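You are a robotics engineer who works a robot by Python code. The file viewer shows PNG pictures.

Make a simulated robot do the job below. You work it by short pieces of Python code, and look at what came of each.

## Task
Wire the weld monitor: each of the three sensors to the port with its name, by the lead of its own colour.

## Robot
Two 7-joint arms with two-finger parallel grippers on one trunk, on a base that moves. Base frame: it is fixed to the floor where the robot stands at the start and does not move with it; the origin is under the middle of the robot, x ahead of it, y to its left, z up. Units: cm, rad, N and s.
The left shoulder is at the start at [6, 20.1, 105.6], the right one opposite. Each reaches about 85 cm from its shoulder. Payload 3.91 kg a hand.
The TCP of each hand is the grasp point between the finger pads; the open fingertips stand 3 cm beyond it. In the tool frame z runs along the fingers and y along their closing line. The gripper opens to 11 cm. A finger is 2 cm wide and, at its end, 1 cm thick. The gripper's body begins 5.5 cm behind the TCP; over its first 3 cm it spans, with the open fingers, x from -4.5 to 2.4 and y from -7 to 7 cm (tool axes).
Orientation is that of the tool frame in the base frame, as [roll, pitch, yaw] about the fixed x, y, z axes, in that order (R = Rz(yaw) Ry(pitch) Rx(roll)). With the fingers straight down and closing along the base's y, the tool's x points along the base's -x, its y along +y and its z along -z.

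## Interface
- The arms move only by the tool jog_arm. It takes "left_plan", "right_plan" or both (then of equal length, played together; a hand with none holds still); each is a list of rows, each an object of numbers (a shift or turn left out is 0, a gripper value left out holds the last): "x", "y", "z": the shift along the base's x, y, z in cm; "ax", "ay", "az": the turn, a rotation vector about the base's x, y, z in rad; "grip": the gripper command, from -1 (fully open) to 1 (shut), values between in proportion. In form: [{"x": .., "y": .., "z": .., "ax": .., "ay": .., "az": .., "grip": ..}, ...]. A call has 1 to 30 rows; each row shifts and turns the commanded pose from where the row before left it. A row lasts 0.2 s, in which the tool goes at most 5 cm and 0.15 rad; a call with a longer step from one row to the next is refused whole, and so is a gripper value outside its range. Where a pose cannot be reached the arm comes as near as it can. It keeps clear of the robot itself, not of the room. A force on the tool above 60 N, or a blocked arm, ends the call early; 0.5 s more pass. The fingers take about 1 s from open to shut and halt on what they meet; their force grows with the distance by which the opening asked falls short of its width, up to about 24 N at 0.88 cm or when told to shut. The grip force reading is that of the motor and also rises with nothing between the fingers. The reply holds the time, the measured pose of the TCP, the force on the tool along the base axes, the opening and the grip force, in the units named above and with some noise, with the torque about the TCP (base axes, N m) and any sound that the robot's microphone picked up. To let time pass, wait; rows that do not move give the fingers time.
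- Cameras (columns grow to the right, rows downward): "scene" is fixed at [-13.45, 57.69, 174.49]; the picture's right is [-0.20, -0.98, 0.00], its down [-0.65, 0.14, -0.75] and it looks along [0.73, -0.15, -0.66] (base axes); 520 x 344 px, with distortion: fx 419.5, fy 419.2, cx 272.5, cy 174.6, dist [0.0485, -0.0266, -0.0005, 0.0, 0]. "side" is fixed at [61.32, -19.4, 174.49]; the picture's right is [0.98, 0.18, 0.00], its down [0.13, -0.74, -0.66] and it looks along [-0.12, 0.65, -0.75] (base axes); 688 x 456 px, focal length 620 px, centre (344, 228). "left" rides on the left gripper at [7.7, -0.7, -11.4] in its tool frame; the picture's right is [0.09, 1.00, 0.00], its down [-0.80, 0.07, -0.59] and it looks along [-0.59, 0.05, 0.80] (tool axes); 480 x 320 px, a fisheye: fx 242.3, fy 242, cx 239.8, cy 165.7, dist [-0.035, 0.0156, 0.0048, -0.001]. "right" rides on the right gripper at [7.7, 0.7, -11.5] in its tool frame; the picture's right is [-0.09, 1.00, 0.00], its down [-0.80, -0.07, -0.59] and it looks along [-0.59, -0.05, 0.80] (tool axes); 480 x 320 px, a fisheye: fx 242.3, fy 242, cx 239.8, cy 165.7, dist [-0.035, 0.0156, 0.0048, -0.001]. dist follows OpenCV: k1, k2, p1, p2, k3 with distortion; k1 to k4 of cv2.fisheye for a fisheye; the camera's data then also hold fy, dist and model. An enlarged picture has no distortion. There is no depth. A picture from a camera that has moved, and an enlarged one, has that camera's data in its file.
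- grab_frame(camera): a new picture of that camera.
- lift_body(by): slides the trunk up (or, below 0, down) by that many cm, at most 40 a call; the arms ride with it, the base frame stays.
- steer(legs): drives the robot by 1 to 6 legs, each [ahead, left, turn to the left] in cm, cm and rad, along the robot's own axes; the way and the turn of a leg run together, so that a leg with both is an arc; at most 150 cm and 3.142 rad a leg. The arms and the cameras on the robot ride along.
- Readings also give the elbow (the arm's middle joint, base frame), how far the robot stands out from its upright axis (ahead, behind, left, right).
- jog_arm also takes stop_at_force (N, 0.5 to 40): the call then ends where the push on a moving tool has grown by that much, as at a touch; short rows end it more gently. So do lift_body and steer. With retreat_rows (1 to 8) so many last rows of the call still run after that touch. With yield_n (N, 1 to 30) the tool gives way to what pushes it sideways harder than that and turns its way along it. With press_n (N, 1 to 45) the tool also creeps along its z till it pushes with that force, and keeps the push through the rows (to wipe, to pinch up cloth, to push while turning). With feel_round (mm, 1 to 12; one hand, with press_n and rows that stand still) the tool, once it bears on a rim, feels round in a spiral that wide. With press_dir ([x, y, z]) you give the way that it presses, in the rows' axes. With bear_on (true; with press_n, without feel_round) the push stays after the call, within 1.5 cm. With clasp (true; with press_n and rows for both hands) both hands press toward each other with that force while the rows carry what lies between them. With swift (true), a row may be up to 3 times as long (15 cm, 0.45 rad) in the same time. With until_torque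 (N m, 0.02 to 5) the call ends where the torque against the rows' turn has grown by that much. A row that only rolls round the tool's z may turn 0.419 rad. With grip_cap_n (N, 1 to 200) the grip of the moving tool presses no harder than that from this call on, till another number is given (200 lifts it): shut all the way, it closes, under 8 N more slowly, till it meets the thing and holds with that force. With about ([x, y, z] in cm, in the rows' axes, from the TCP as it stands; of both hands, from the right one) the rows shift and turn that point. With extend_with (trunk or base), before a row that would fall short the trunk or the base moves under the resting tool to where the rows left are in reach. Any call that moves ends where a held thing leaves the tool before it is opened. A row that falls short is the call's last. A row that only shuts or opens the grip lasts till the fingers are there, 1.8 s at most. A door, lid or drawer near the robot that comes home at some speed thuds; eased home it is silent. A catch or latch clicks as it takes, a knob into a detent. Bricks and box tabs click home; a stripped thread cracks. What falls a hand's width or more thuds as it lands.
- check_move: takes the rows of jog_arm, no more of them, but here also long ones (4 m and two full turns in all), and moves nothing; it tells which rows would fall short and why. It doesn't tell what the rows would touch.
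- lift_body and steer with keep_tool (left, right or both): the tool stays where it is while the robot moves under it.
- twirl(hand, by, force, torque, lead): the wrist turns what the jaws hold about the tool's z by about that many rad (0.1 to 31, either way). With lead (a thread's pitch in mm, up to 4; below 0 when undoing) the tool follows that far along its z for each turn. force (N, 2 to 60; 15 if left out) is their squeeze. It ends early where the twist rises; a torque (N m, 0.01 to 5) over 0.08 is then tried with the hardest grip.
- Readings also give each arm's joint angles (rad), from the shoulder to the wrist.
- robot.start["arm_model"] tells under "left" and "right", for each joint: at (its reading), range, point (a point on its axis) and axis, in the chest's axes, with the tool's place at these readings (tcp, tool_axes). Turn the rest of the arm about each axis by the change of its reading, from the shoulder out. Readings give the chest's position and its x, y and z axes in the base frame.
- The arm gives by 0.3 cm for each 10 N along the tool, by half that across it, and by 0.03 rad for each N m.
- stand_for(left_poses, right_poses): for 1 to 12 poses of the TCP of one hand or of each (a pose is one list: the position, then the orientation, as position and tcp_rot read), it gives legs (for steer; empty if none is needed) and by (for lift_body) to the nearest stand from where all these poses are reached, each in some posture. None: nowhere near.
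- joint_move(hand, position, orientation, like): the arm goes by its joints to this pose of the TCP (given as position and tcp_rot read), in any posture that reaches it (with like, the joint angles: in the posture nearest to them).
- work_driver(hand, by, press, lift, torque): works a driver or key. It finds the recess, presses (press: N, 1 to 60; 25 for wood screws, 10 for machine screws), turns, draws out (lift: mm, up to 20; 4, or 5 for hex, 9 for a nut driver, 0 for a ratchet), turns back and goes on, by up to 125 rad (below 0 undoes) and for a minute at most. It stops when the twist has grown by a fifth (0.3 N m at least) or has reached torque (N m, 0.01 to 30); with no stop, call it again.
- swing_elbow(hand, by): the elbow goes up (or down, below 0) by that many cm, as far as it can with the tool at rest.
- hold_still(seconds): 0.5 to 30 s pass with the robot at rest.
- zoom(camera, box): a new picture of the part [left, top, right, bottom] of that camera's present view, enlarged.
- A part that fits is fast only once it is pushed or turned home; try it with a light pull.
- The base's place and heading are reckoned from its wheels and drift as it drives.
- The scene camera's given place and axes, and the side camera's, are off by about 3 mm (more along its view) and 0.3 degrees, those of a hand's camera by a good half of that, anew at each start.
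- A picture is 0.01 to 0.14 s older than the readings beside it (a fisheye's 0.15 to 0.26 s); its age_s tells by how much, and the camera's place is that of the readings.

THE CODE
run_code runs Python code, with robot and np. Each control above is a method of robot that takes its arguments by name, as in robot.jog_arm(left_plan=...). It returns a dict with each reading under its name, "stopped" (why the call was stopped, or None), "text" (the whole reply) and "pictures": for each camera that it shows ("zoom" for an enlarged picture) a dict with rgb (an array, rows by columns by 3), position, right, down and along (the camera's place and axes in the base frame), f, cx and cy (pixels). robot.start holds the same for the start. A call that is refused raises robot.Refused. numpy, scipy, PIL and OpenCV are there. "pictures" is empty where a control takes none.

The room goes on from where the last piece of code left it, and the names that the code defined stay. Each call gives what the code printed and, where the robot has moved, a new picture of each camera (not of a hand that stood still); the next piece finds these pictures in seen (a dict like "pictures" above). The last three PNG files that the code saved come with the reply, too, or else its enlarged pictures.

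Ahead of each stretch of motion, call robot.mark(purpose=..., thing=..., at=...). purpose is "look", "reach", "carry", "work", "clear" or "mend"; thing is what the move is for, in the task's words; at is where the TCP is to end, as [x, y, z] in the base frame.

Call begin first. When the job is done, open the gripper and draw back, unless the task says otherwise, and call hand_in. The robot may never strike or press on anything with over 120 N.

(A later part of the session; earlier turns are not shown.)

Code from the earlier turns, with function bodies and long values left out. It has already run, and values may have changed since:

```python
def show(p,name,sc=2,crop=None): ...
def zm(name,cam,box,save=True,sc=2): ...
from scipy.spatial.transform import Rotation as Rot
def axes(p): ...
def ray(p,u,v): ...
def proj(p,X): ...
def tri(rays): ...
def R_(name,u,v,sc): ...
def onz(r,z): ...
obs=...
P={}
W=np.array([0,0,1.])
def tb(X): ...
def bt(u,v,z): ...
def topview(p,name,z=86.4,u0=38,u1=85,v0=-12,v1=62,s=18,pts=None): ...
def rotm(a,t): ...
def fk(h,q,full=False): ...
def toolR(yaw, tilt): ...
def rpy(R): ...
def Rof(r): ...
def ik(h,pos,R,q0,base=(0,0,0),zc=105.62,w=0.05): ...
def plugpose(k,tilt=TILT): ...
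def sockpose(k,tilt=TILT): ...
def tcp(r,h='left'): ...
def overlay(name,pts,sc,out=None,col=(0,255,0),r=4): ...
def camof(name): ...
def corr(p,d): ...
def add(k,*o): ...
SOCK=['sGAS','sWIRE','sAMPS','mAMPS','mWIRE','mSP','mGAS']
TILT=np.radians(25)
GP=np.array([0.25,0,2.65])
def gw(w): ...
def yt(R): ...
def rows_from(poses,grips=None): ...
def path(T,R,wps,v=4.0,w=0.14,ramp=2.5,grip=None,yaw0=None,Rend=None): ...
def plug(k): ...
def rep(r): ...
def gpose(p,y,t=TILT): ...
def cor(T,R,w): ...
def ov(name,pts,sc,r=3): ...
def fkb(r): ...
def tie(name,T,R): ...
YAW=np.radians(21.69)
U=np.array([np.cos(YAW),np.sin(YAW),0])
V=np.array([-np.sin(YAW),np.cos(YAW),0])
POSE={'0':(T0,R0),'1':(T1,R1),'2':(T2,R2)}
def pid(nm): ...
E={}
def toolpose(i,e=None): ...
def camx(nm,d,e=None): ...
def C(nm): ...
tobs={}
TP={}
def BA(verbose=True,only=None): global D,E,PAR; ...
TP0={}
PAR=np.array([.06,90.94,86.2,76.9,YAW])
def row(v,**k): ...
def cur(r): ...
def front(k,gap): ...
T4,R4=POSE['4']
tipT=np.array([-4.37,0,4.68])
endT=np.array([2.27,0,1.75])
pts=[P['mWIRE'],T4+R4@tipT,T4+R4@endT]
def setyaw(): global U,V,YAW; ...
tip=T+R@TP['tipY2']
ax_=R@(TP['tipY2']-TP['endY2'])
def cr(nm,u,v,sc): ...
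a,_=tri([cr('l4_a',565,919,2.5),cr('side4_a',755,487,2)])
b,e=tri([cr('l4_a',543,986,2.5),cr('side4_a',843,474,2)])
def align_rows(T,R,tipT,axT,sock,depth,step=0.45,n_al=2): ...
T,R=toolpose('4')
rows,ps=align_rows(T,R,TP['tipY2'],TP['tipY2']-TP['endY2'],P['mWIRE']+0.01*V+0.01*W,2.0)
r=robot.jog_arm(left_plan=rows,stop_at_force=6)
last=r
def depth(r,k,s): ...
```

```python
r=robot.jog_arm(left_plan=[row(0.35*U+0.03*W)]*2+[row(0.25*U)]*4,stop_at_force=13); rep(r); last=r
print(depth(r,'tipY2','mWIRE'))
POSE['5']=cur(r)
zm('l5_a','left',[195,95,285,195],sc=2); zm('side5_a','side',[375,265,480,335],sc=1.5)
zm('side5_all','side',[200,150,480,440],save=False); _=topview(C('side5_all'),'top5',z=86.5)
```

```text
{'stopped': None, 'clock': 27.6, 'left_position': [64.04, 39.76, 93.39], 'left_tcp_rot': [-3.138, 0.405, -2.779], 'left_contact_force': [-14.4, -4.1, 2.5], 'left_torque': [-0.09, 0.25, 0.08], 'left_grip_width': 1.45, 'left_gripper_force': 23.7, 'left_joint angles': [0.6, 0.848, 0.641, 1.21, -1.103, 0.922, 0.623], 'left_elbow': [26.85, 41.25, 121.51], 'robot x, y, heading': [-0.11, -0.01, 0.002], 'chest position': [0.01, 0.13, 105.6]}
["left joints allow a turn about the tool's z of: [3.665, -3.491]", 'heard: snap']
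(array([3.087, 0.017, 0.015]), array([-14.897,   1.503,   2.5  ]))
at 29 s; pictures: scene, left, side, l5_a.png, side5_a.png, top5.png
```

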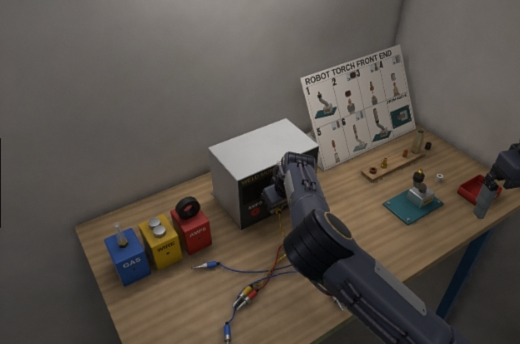

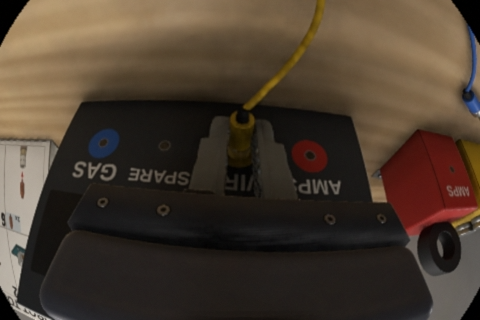

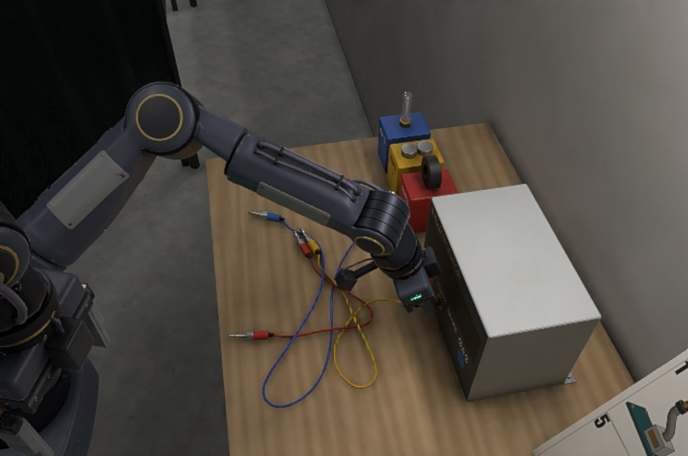

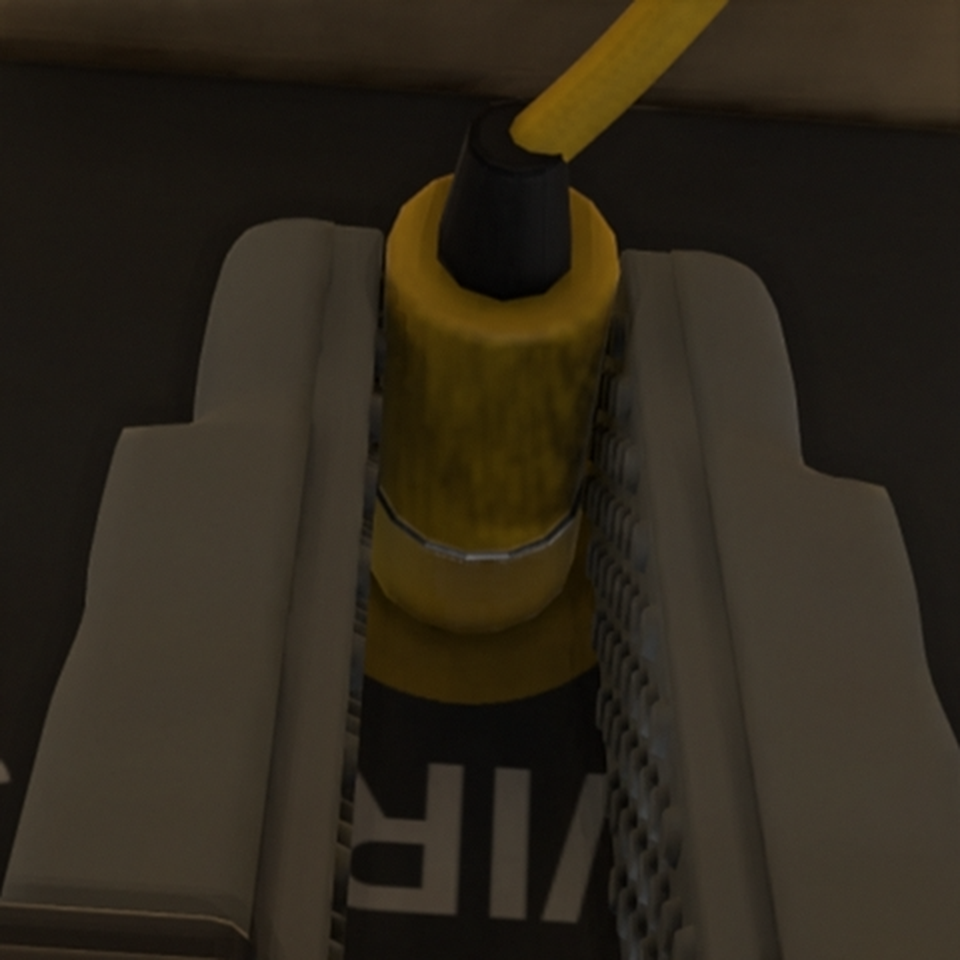

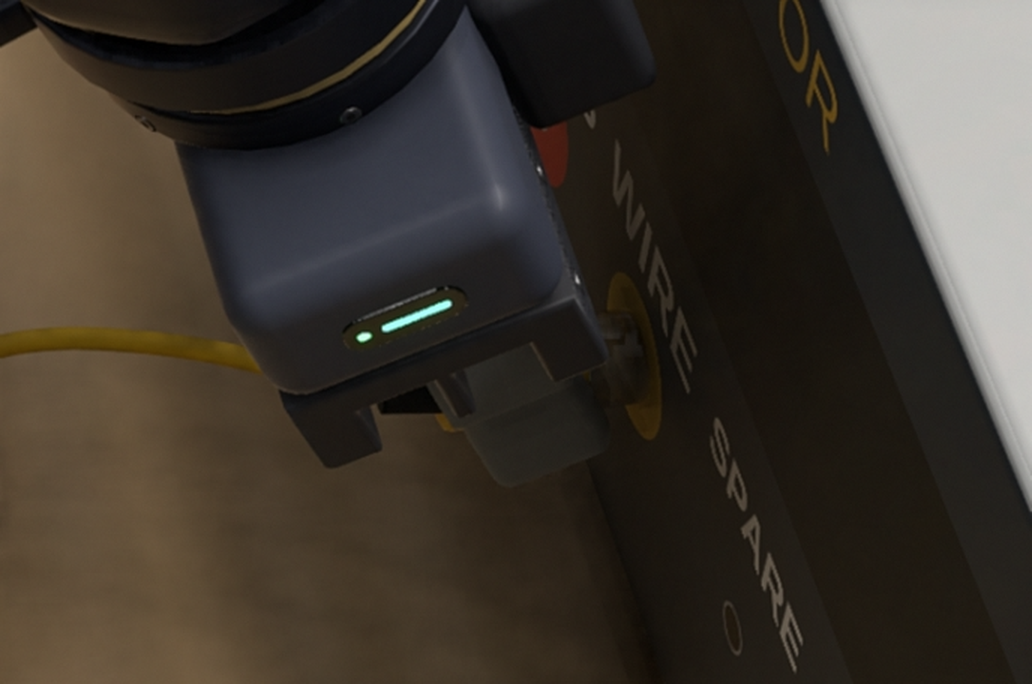

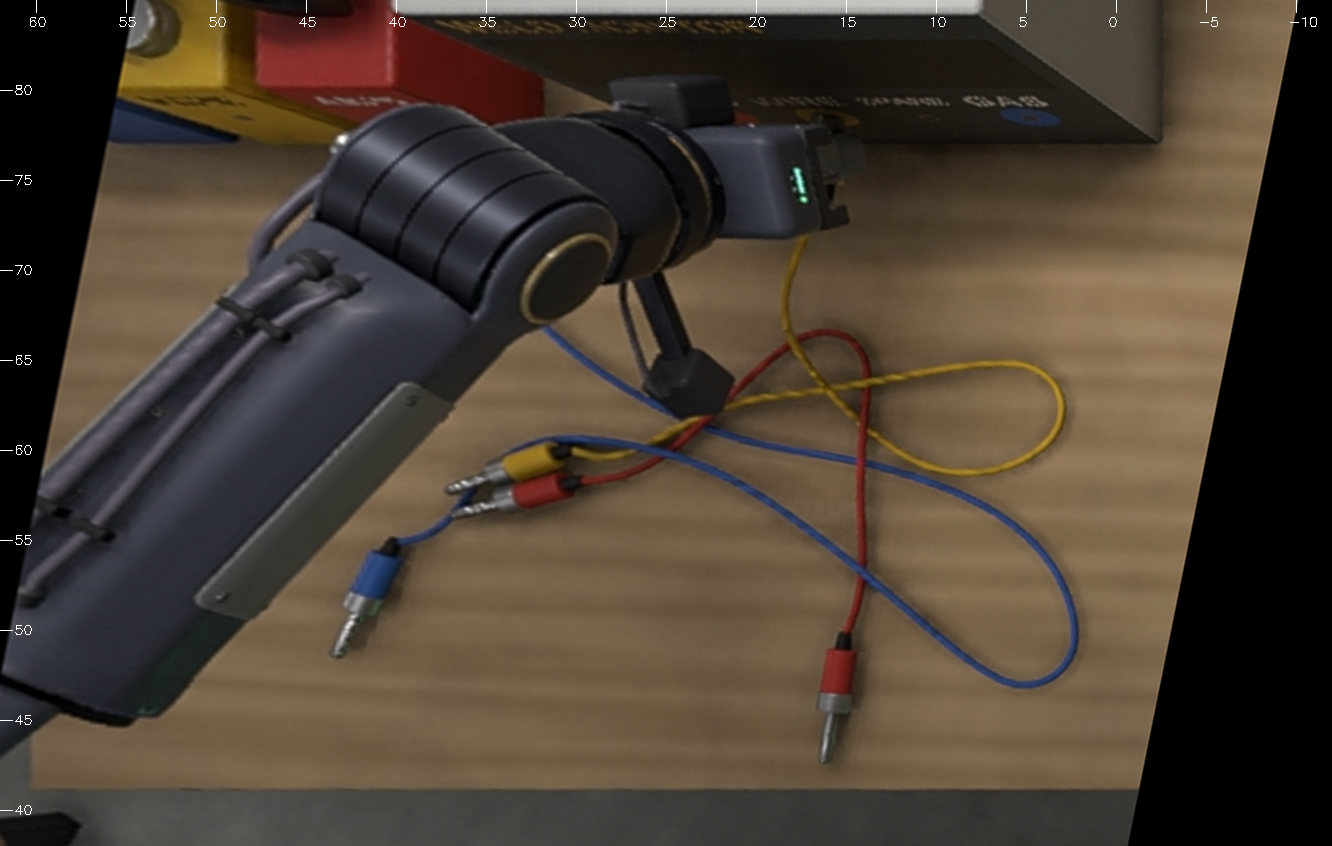

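```python
r=robot.jog_arm(left_plan=[row(-0.3*U),row(-0.3*U),row(-0.25*U),{},{}],stop_at_force=21); rep(r); last=r
print(depth(r,'tipY2','mWIRE'))
zm('side6_a','side',[225,180,365,272],sc=2); zm('sc6_a','scene',[180,255,300,344],sc=2.5)
```

```text
{'stopped': None, 'clock': 29.7, 'left_position': [63.83, 39.58, 93.3], 'left_tcp_rot': [-3.136, 0.423, -2.778], 'left_contact_force': [6.6, 3.1, -0.6], 'left_mean force': [5.05, 2.24, -0.58], 'left_torque': [0.02, -0.05, 0.03], 'left_grip_width': 1.45, 'left_gripper_force': 23.6, 'left_joint angles': [0.623, 0.84, 0.661, 1.246, -1.14, 0.899, 0.656], 'left_elbow': [26.52, 41.62, 121.83], 'robot x, y, heading': [-0.08, -0.0, 0.002], 'chest position': [0.21, 0.05, 105.69]}
["left joints allow a turn about the tool's z of: [3.665, -3.491]"]
(array([ 2.917, -0.043, -0.007]), array([ 7.278,  0.446, -0.6  ]))
at 30 s; pictures: scene, side, side6_a.png, sc6_a.png
```

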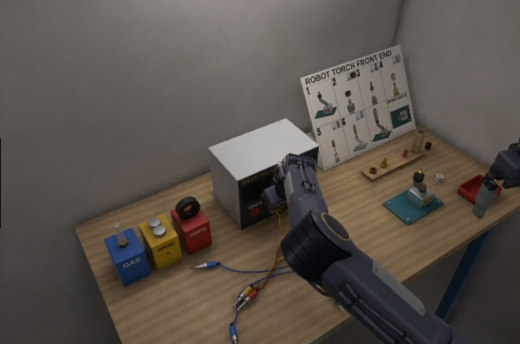

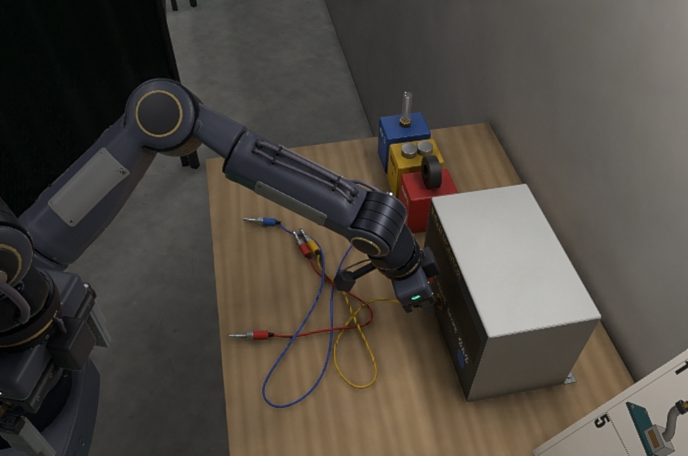

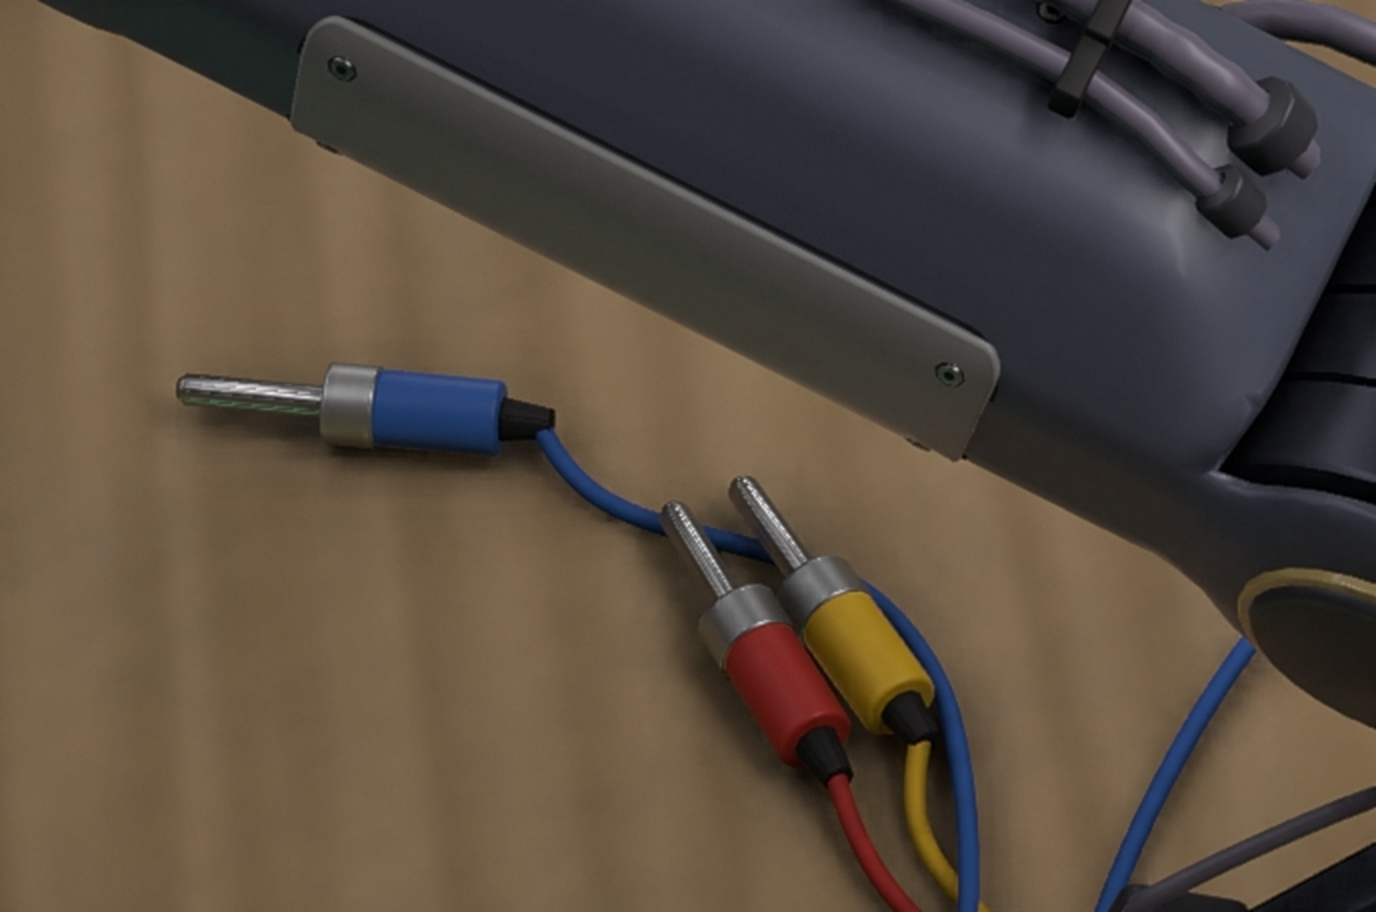

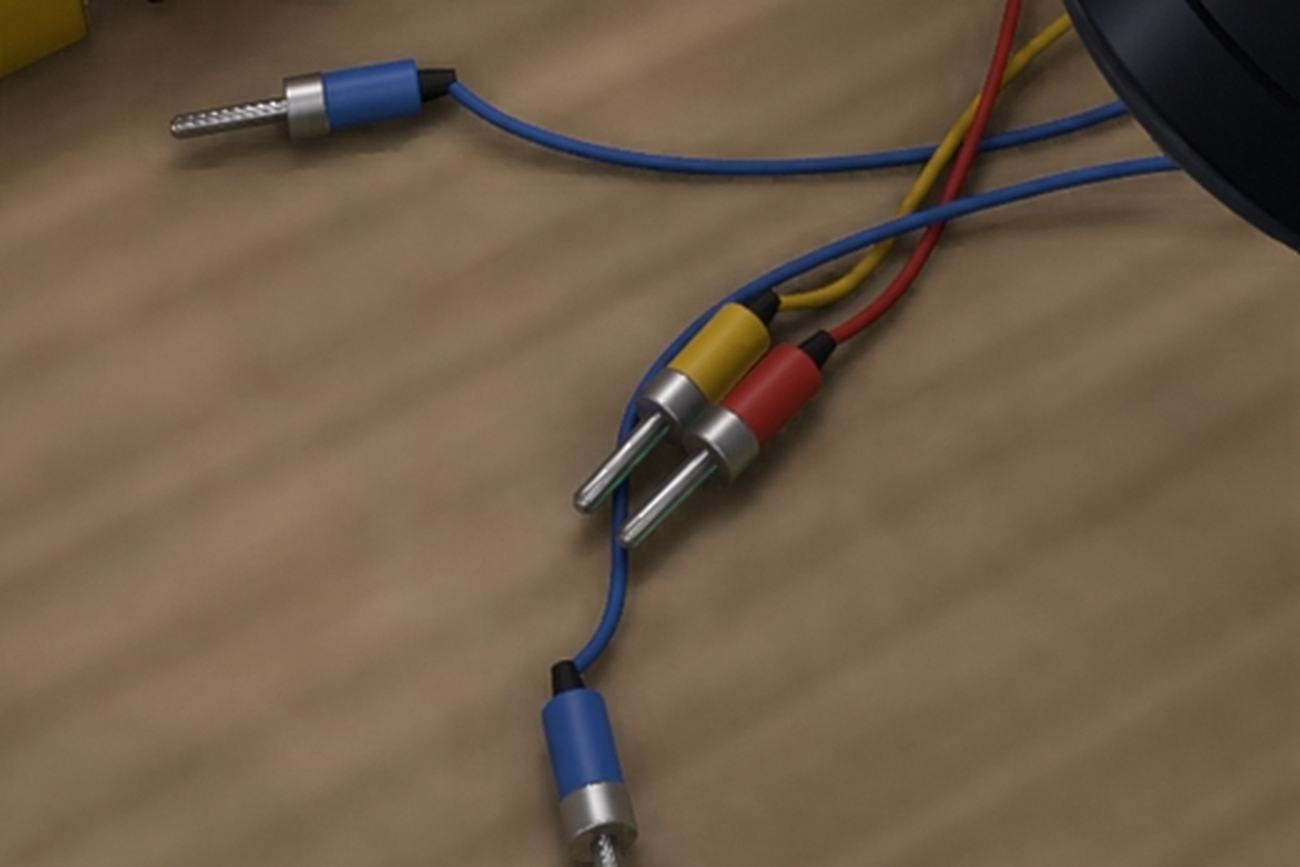

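```python
ZG=86.70   # height of the grasp point at a grasp, as the arm reads it
def plug2(nm,tip,end,sc,zt=86.87,ze=86.72):
    a=onz(cr(nm,*tip,sc),zt); b=onz(cr(nm,*end,sc),ze); d=a-b; L=np.linalg.norm(d); d[2]=0; d/=np.linalg.norm(d)
    g=(a+b)/2-1.45*d; g[2]=ZG; print('plug',tb(g),'yaw',np.degrees(np.arctan2(d[1],d[0])),'len',L); return g,np.arctan2(d[1],d[0]),d
print(tb(plug('B1')[0]),np.degrees(plug('B1')[1]))
g,yw,d=plug2('sc6_a',(170,128),(455,80),2.5)
T,R=cur(last); g0=T+R@GP; print(tb(g0))
pre=g+2.6*W-0.4*d
rows,ps=path(T,R,[(g0-1.6*U+2.8*W,YAW,TILT),(bt(68.5,21,95),YAW+.35,TILT),(bt(68.8,31,93.5),yw-.15,TILT),(pre,yw,TILT)],v=2.8,w=0.13)
print(len(rows),robot.check_move(left_plan=rows)['text'])
robot.mark(purpose='clear',thing='yellow lead in the WIRE port',at=[float(x) for x in ps[3][0]])
r=robot.jog_arm(left_plan=[row(0.15*U,grip=gw(3.4)),dict(grip=gw(3.4))]); rep(r)
robot.mark(purpose='reach',thing='blue lead, far plug',at=[float(x) for x in gpose(g,yw)[0]])
r=robot.jog_arm(left_plan=rows); rep(r); last=r
POSE['7']=cur(r); T,R=POSE['7']; print(tb(T+R@GP),tb(pre))
zm('l7_a','left',[180,60,300,180],save=False); print(ov('l7_a',[g+5.1*d,g-2.2*d,P['sAMPS']],2))
zm('side7_a','side',[360,260,480,340],sc=1.5)
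```

```text
[70.813 35.456 86.86 ] 85.77542942873998
plug [70.939 35.611 86.7  ] yaw 90.94558994339693 len 7.338651500796004
[74.823 13.216 90.784]
15 every row is in reach
{'stopped': None, 'clock': 31.0, 'left_position': [63.79, 39.68, 93.46], 'left_tcp_rot': [-3.139, 0.416, -2.782], 'left_contact_force': [0.1, 0.5, 0.6], 'left_torque': [0.02, 0.02, -0.01], 'left_grip_width': 3.39, 'left_gripper_force': 0.1, 'left_joint angles': [0.62, 0.843, 0.661, 1.239, -1.136, 0.909, 0.648], 'left_elbow': [26.11, 41.48, 121.76], 'robot x, y, heading': [-0.11, -0.01, 0.002], 'chest position': [0.2, 0.04, 105.6]}
["left joints allow a turn about the tool's z of: [3.665, -3.491]"]
{'stopped': None, 'clock': 34.5, 'left_position': [52.8, 58.19, 91.86], 'left_tcp_rot': [3.14, 0.428, -1.56], 'left_contact_force': [0.1, -0.7, -0.5], 'left_torque': [0.01, -0.02, -0.01], 'left_grip_width': 3.39, 'left_gripper_force': 0.0, 'left_joint angles': [0.688, 0.799, 0.358, 1.098, -1.084, 1.126, 1.534], 'left_elbow': [24.66, 42.67, 122.45], 'robot x, y, heading': [-0.1, -0.01, 0.002], 'chest position': [0.19, 0.12, 105.66]}
["left joints allow a turn about the tool's z of: [4.538, -1.571]"]
[70.875 35.37  89.358] [70.798 35.237 89.3  ]
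[[ 463.832  688.547]
 [ 523.251  203.434]
 [-146.783  836.631]]
at 35 s; pictures: scene, left, side, l7_a.png, side7_a.png
```

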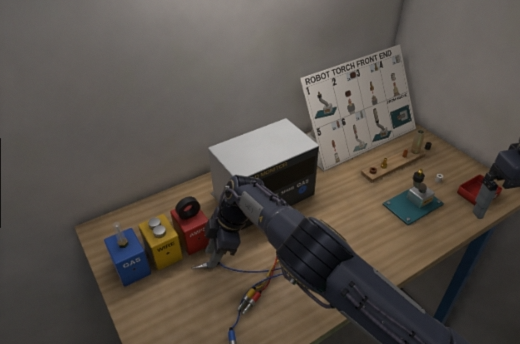

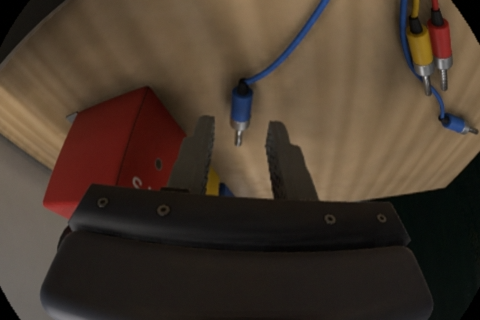

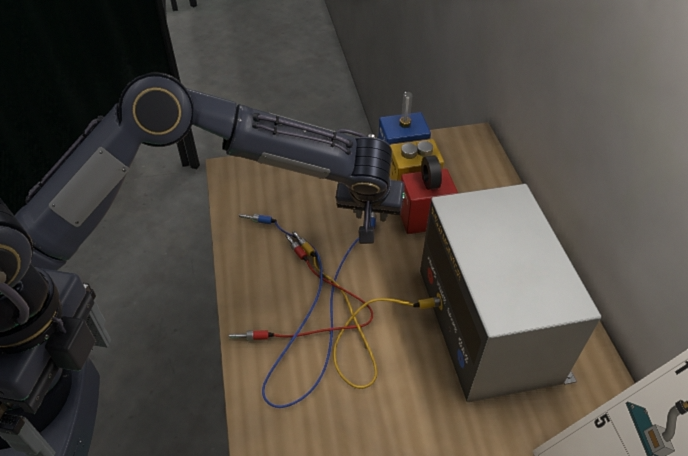

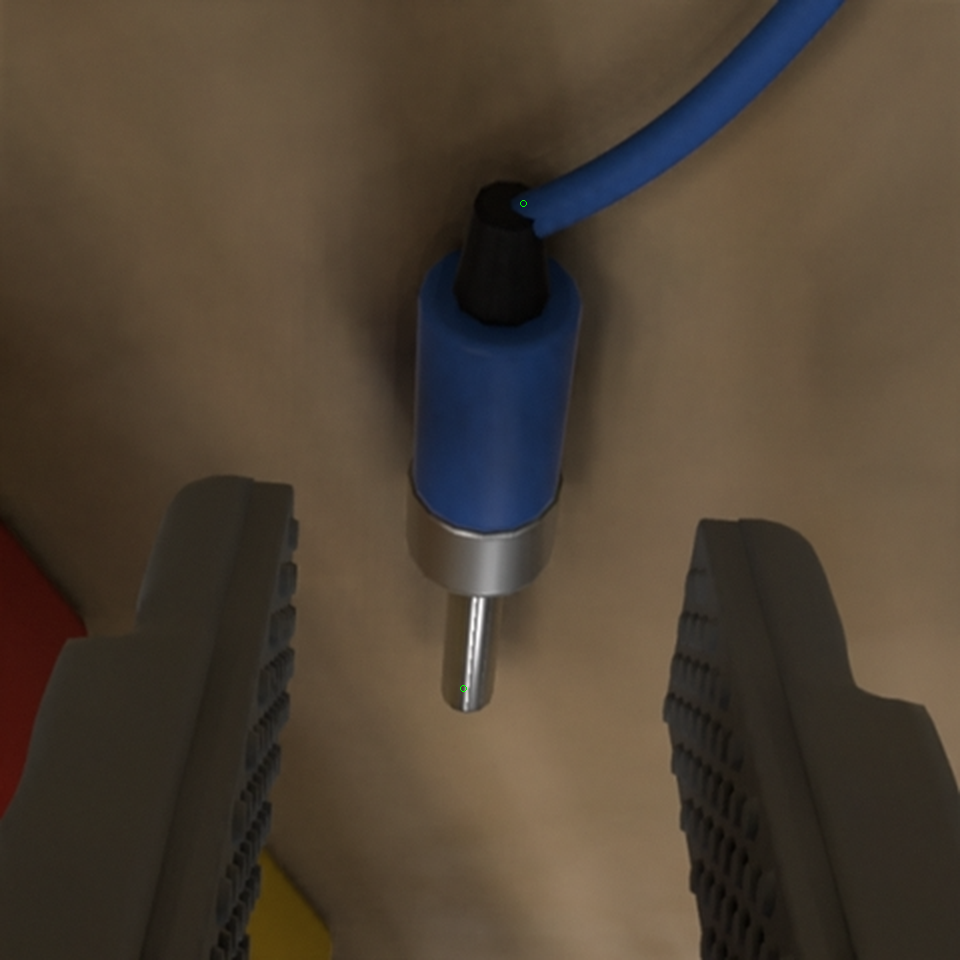

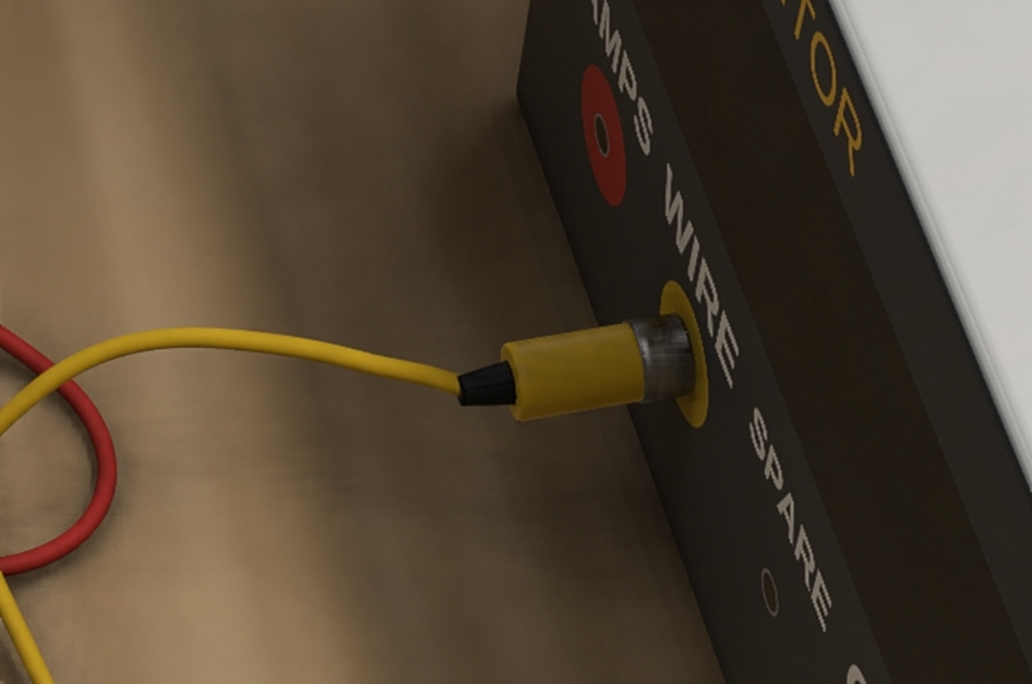

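```python
def grasp(g,yw,yaw0=None,z=ZG):
    global last
    T,R=cur(last); g=g.copy(); g[2]=z
    rows,ps=path(T,R,[(g+0.9*W,yw,TILT),(g,yw,TILT)],v=0.7,ramp=1.2,yaw0=yaw0)
    r=robot.jog_arm(left_plan=rows,stop_at_force=2.5); T,R=cur(r); print('down',r['stopped'],tb(T+R@GP),tb(g),r['left_contact_force'])
    if (T+R@GP)[2]>z+0.25: last=r; return False
    r=robot.jog_arm(left_plan=[dict(z=0.04 if r['stopped'] else 0.,grip=0.6),dict(grip=1.0)]); last=r
    print('grip',r['left_grip_width'],r['left_gripper_force'],r['left_contact_force'])
    return 1.3<r['left_grip_width']<1.6
g,yw,d=plug2('l7_a',(467,700),(505,207),2)
ok=grasp(g,yw)
if ok:
    POSE['8']=cur(last); zm('l8_a','left',[195,95,285,195],save=False); zm('sc8_a','scene',[170,235,260,295],save=False)
    T,R=cur(last); g0=tb(T+R@GP); goal=front('sGAS',1.3)
    rows,ps=path(T,R,[(bt(g0[0]-.2,g0[1]+.8,88.6),yw-0.04,TILT),(bt(69.6,44,90.8),YAW+.6,TILT),(goal,YAW-0.015,TILT-0.015)],v=1.7,w=0.12)
    print(len(rows),robot.check_move(left_plan=rows)['text'])
    robot.mark(purpose='carry',thing='blue lead to the GAS sensor',at=[float(x) for x in gpose(front('sGAS',-2.9),YAW)[0]])
    r=robot.jog_arm(left_plan=rows); rep(r); last=r
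    POSE['9']=cur(r); T,R=POSE['9']; print(tb(T+R@GP),tb(goal),np.degrees(yt(R)))
    pts=[P['sGAS'],T+R@TP['tipY2'],T+R@TP['endY2']]
    zm('l9_a','left',[195,95,285,195],save=False); print(ov('l9_a',pts,2.5))
    c=proj(C('side4_a') if False else seen['side'],P['sGAS'])[0]
    zm('side9_a','side',[c[0]-75,c[1]-35,c[0]+30,c[1]+35],save=False); print(ov('side9_a',pts,2))
    c=proj(seen['scene'],P['sGAS'])[0]
    zm('sc9_a','scene',[c[0]-35,c[1]-22,c[0]+50,c[1]+35],save=False); print(ov('sc9_a',pts,2.5))
```

```text
plug [71.031 35.591 86.7  ] yaw 92.49478564435178 len 7.257442802036715
down None [71.077 35.443 86.798] [71.031 35.591 86.7  ] [-0.4, -0.2, -0.4]
grip 1.35 24.2 [0.1, 0.7, 1.3]
15 every row is in reach
{'stopped': None, 'clock': 40.9, 'left_position': [45.52, 74.51, 93.15], 'left_tcp_rot': [3.138, 0.421, -2.775], 'left_contact_force': [0.8, 1.1, 0.3], 'left_torque': [0.01, 0.02, 0.03], 'left_grip_width': 1.34, 'left_gripper_force': 24.6, 'left_joint angles': [1.271, 0.918, 0.89, 0.754, -0.782, 1.044, -0.387], 'left_elbow': [14.08, 51.22, 116.11], 'robot x, y, heading': [-0.1, -0.01, 0.002], 'chest position': [0.17, 0.15, 105.55]}
["left joints allow a turn about the tool's z of: [2.618, -3.665]"]
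[70.68 52.44 90.64] [70.666 52.59  90.872] [21.088 24.122]
[[ 570.213 1006.272]
 [ 565.701  919.265]
 [ 642.45   176.103]]
[[953.17  443.176]
 [881.561 462.163]
 [416.467 530.176]]
[[512.401 338.402]
 [546.737 390.891]
 [728.93  736.917]]
at 43 s; pictures: scene, left, side, l9_a.png, side9_a.png, sc9_a.png
```

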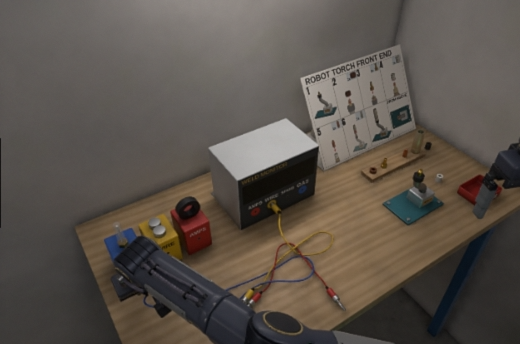

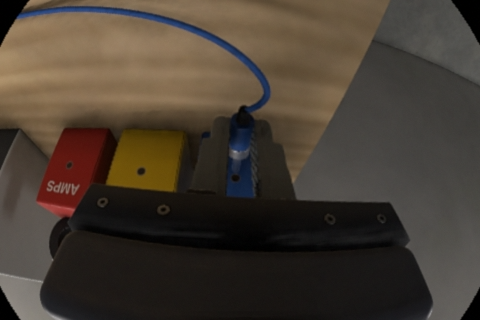

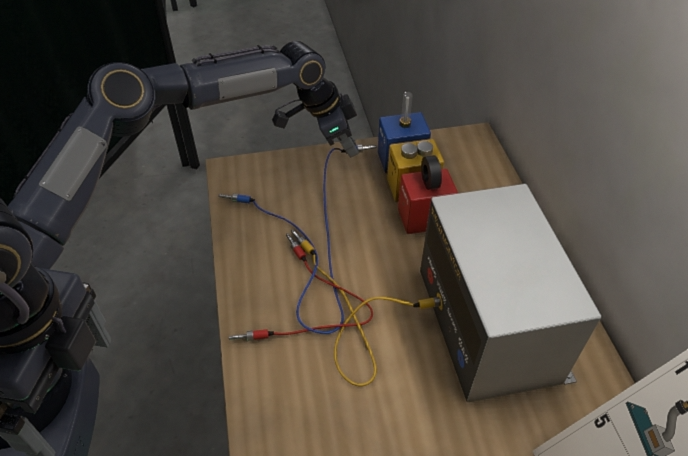

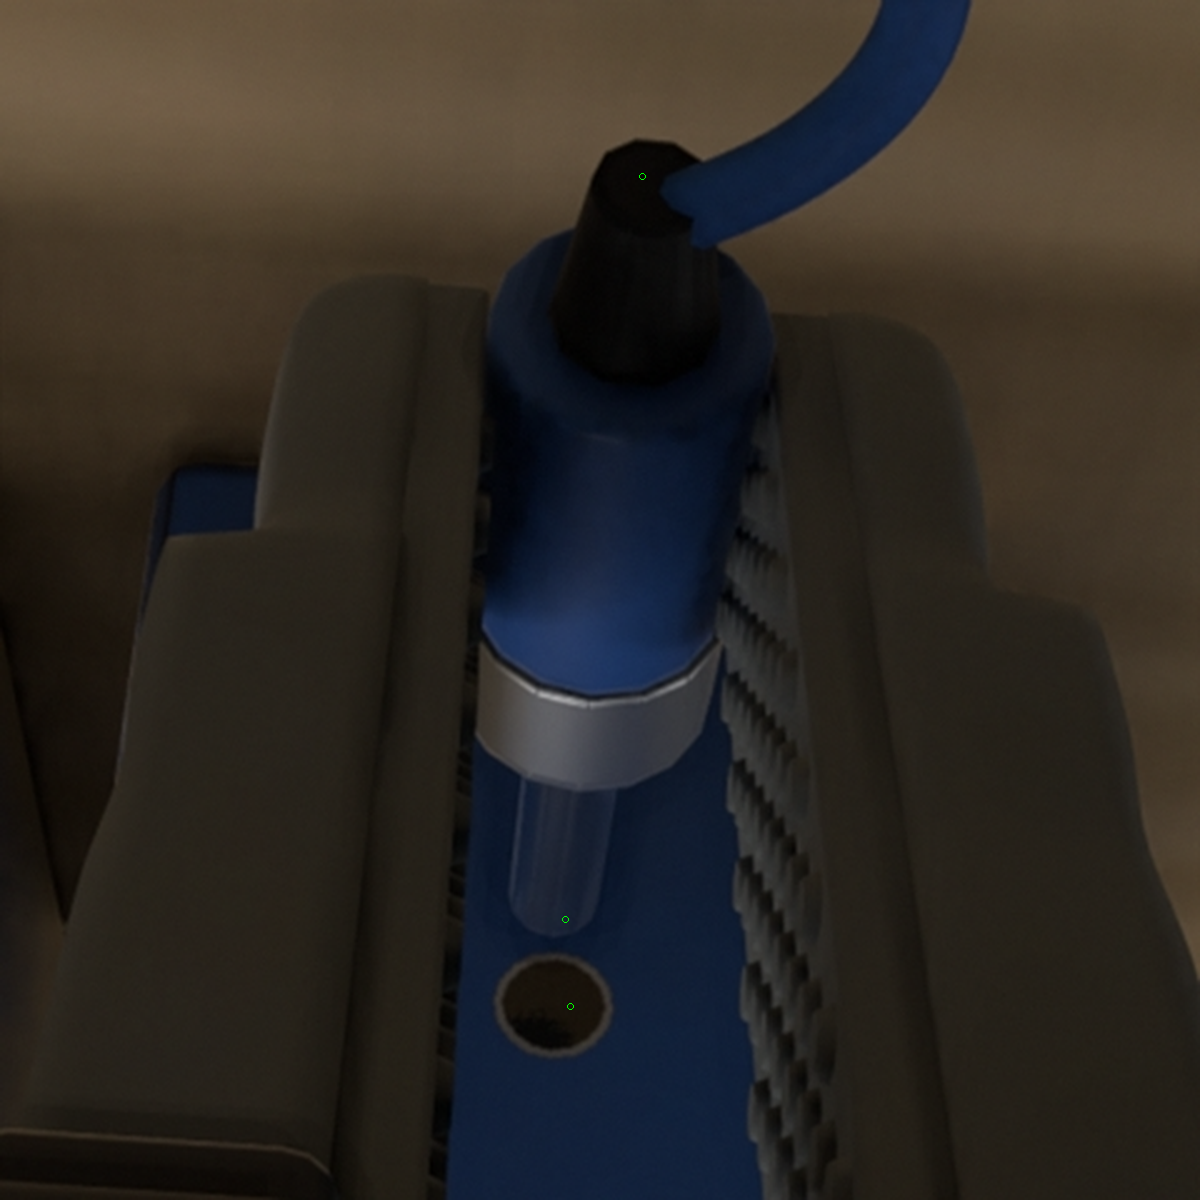

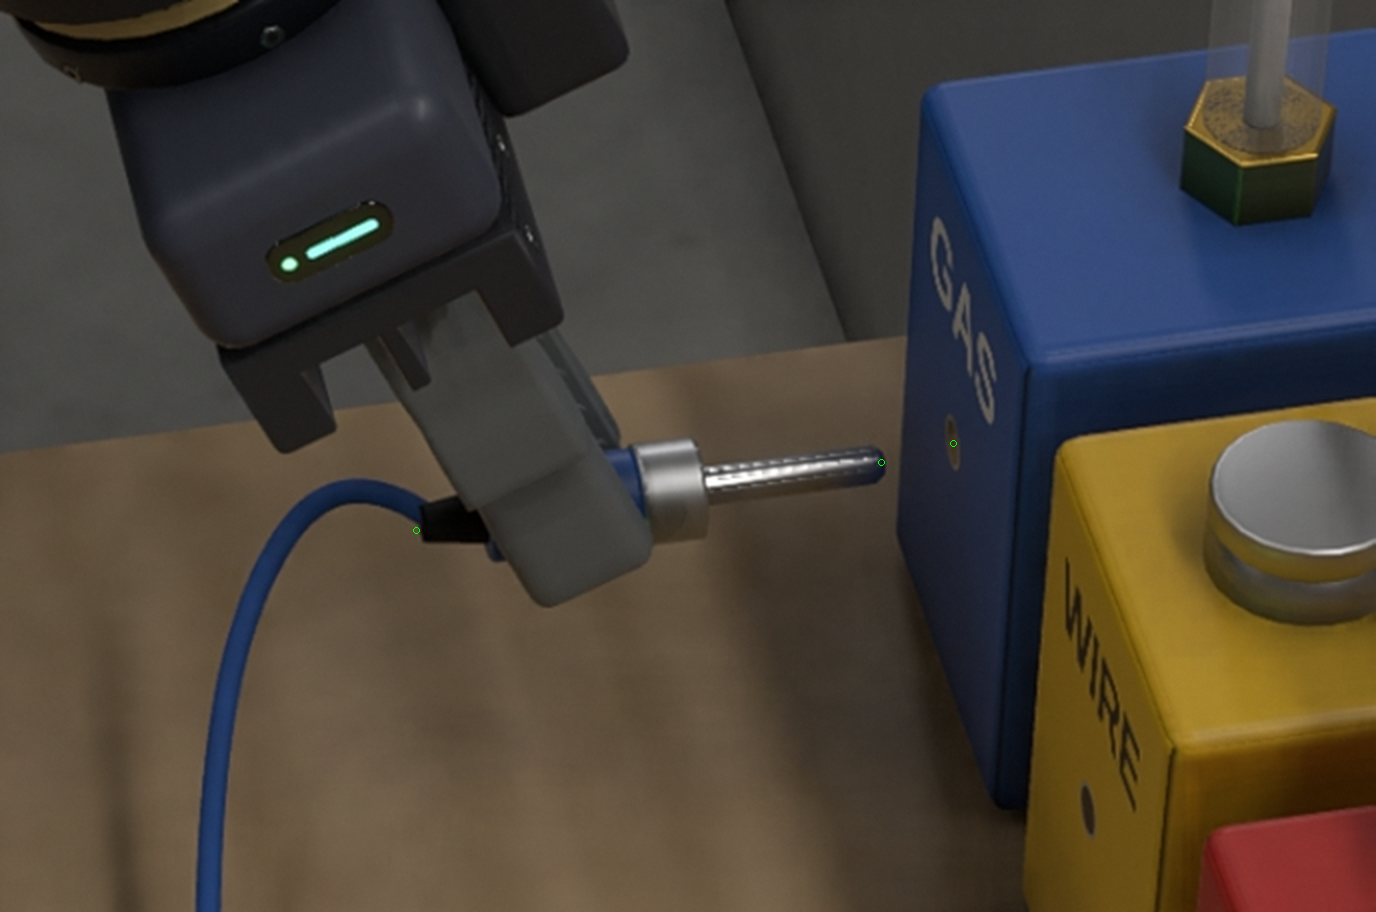

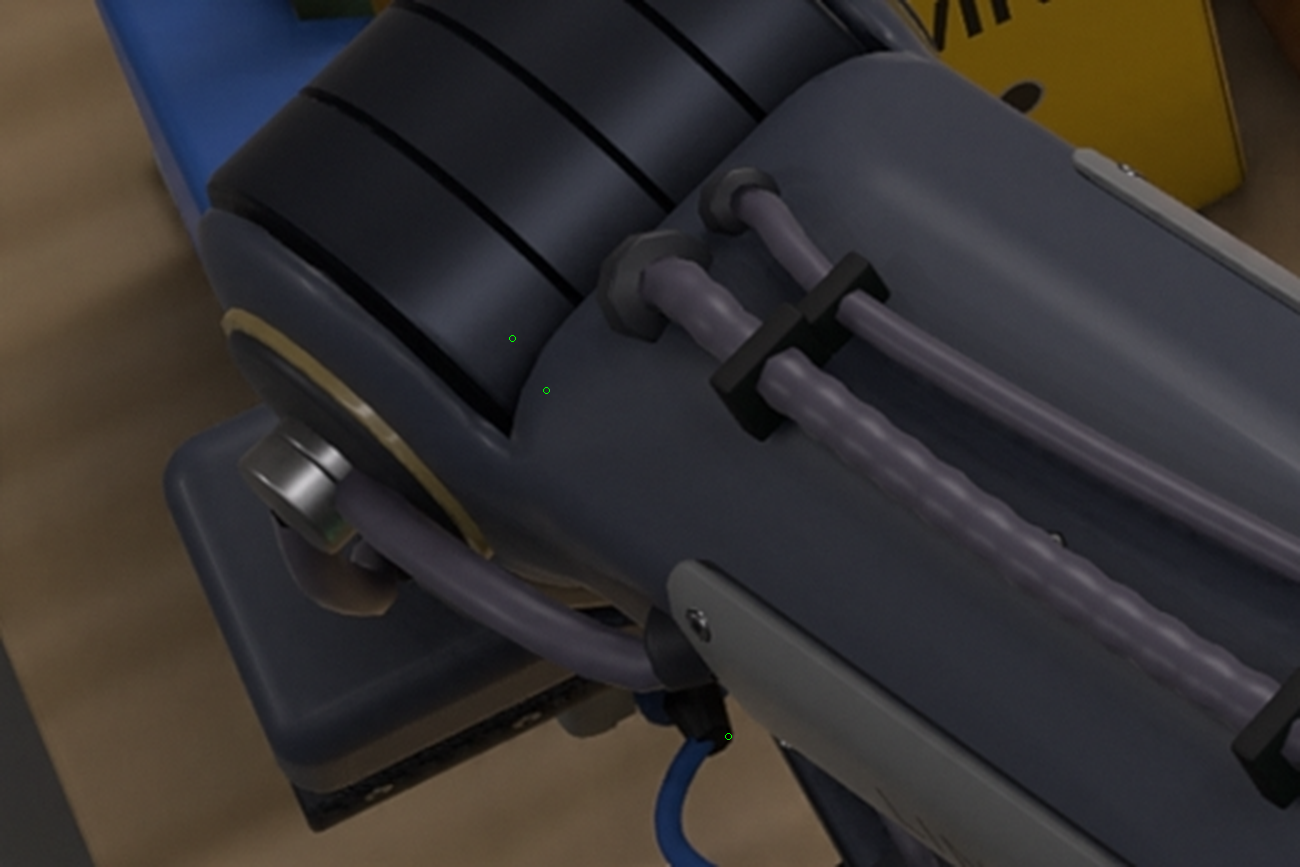

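```python
def newplug(k,tips,ends):
    for o in list(tobs):
        if o[-2:]!=k: tobs.pop(o)
    tobs['tip'+k]=tips; tobs['end'+k]=ends
    TP['tip'+k]=TP0['tip'+k]=np.array([-4.5,0,4.66]); TP['end'+k]=TP0['end'+k]=np.array([2.2,0,1.68])
add('sGAS',('l9_a',553,1005,2.5),('side9_a',953,443,2)); add('sWIRE',('side9_a',1089,810,2))
newplug('B1',[('l9_a',553,915,2.5),('side9_a',886,464,2)],[('l9_a',645,188,2.5),('side9_a',423,523,2)])
BA(only=SOCK); setyaw()
def status(i,k,s):
    T,R=toolpose(i); tip=T+R@TP['tip'+k]; ax_=R@(TP['tip'+k]-TP['end'+k]); print('tip-sock',tb(tip-P[s]),'axis',tb(ax_),np.linalg.norm(ax_))
    a,e1=tri([cr(*o) for o in tobs['tip'+k] if pid(o[0])==i]); b,e2=tri([cr(*o) for o in obs[s] if pid(o[0])==i]); print('direct',tb(a-b),np.round(e1,3),np.round(e2,3))
    return tb(tip-P[s]),tb(a-b)
status('9','B1','sGAS')
T,R=toolpose('9')
rows,ps=align_rows(T,R,TP['tipB1'],TP['tipB1']-TP['endB1'],P['sGAS'],3.7)
print(robot.check_move(left_plan=rows)['text'])
zm('side9_all','side',[200,150,480,440],save=False); _=topview(C('side9_all'),'top9',z=86.5)
```

```text
hw,zs,zt,uf,yaw [ 0.076 90.891 86.155 77.029 21.655]
scene [-0.106  0.082 -0.212] [ 0.113  0.284 -0.067]
side [ 0.197 -0.074  0.386] [-0.122  0.122 -0.083]
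left [-0.089 -0.068  0.427] [ 0.055 -0.059 -0.044]
right [-0.258 -0.02   0.001] [-0.068  0.075 -0.18 ]
pose 5 [ 0. -0.  0.] [ 0. -0.  0.]
pose 7 [0. 0. 0.] [-0. -0. -0.]
pose 8 [-0. -0.  0.] [0. 0. 0.]
pose 9 [-0.012  0.068 -0.013] [-0.001  0.018  0.006]
sGAS [52.205 77.245 90.884] [77.023 52.532 90.884]
sWIRE [55.342 69.352 90.892] [77.026 44.039 90.892]
sAMPS [58.483 61.458 90.901] [77.033 35.542 90.901]
mAMPS [64.765 45.638 90.899] [77.035 18.521 90.899]
mWIRE [66.709 40.72  90.899] [77.027 13.233 90.899]
mSP [68.701 35.7   90.885] [77.026  7.831 90.885]
mGAS [70.658 30.77  90.881] [77.026  2.528 90.881]
tipB1 [-4.57   0.001  4.711]
endB1 [ 2.165 -0.052  1.682]
tip-sock [-1.088 -0.074 -0.17 ] axis [ 7.385 -0.019 -0.014] 7.3851761042854775
direct [-1.085 -0.074 -0.175] [0.006 0.006] [0.001 0.001]
every row is in reach
at 44 s; pictures: scene, side, top9.png
```

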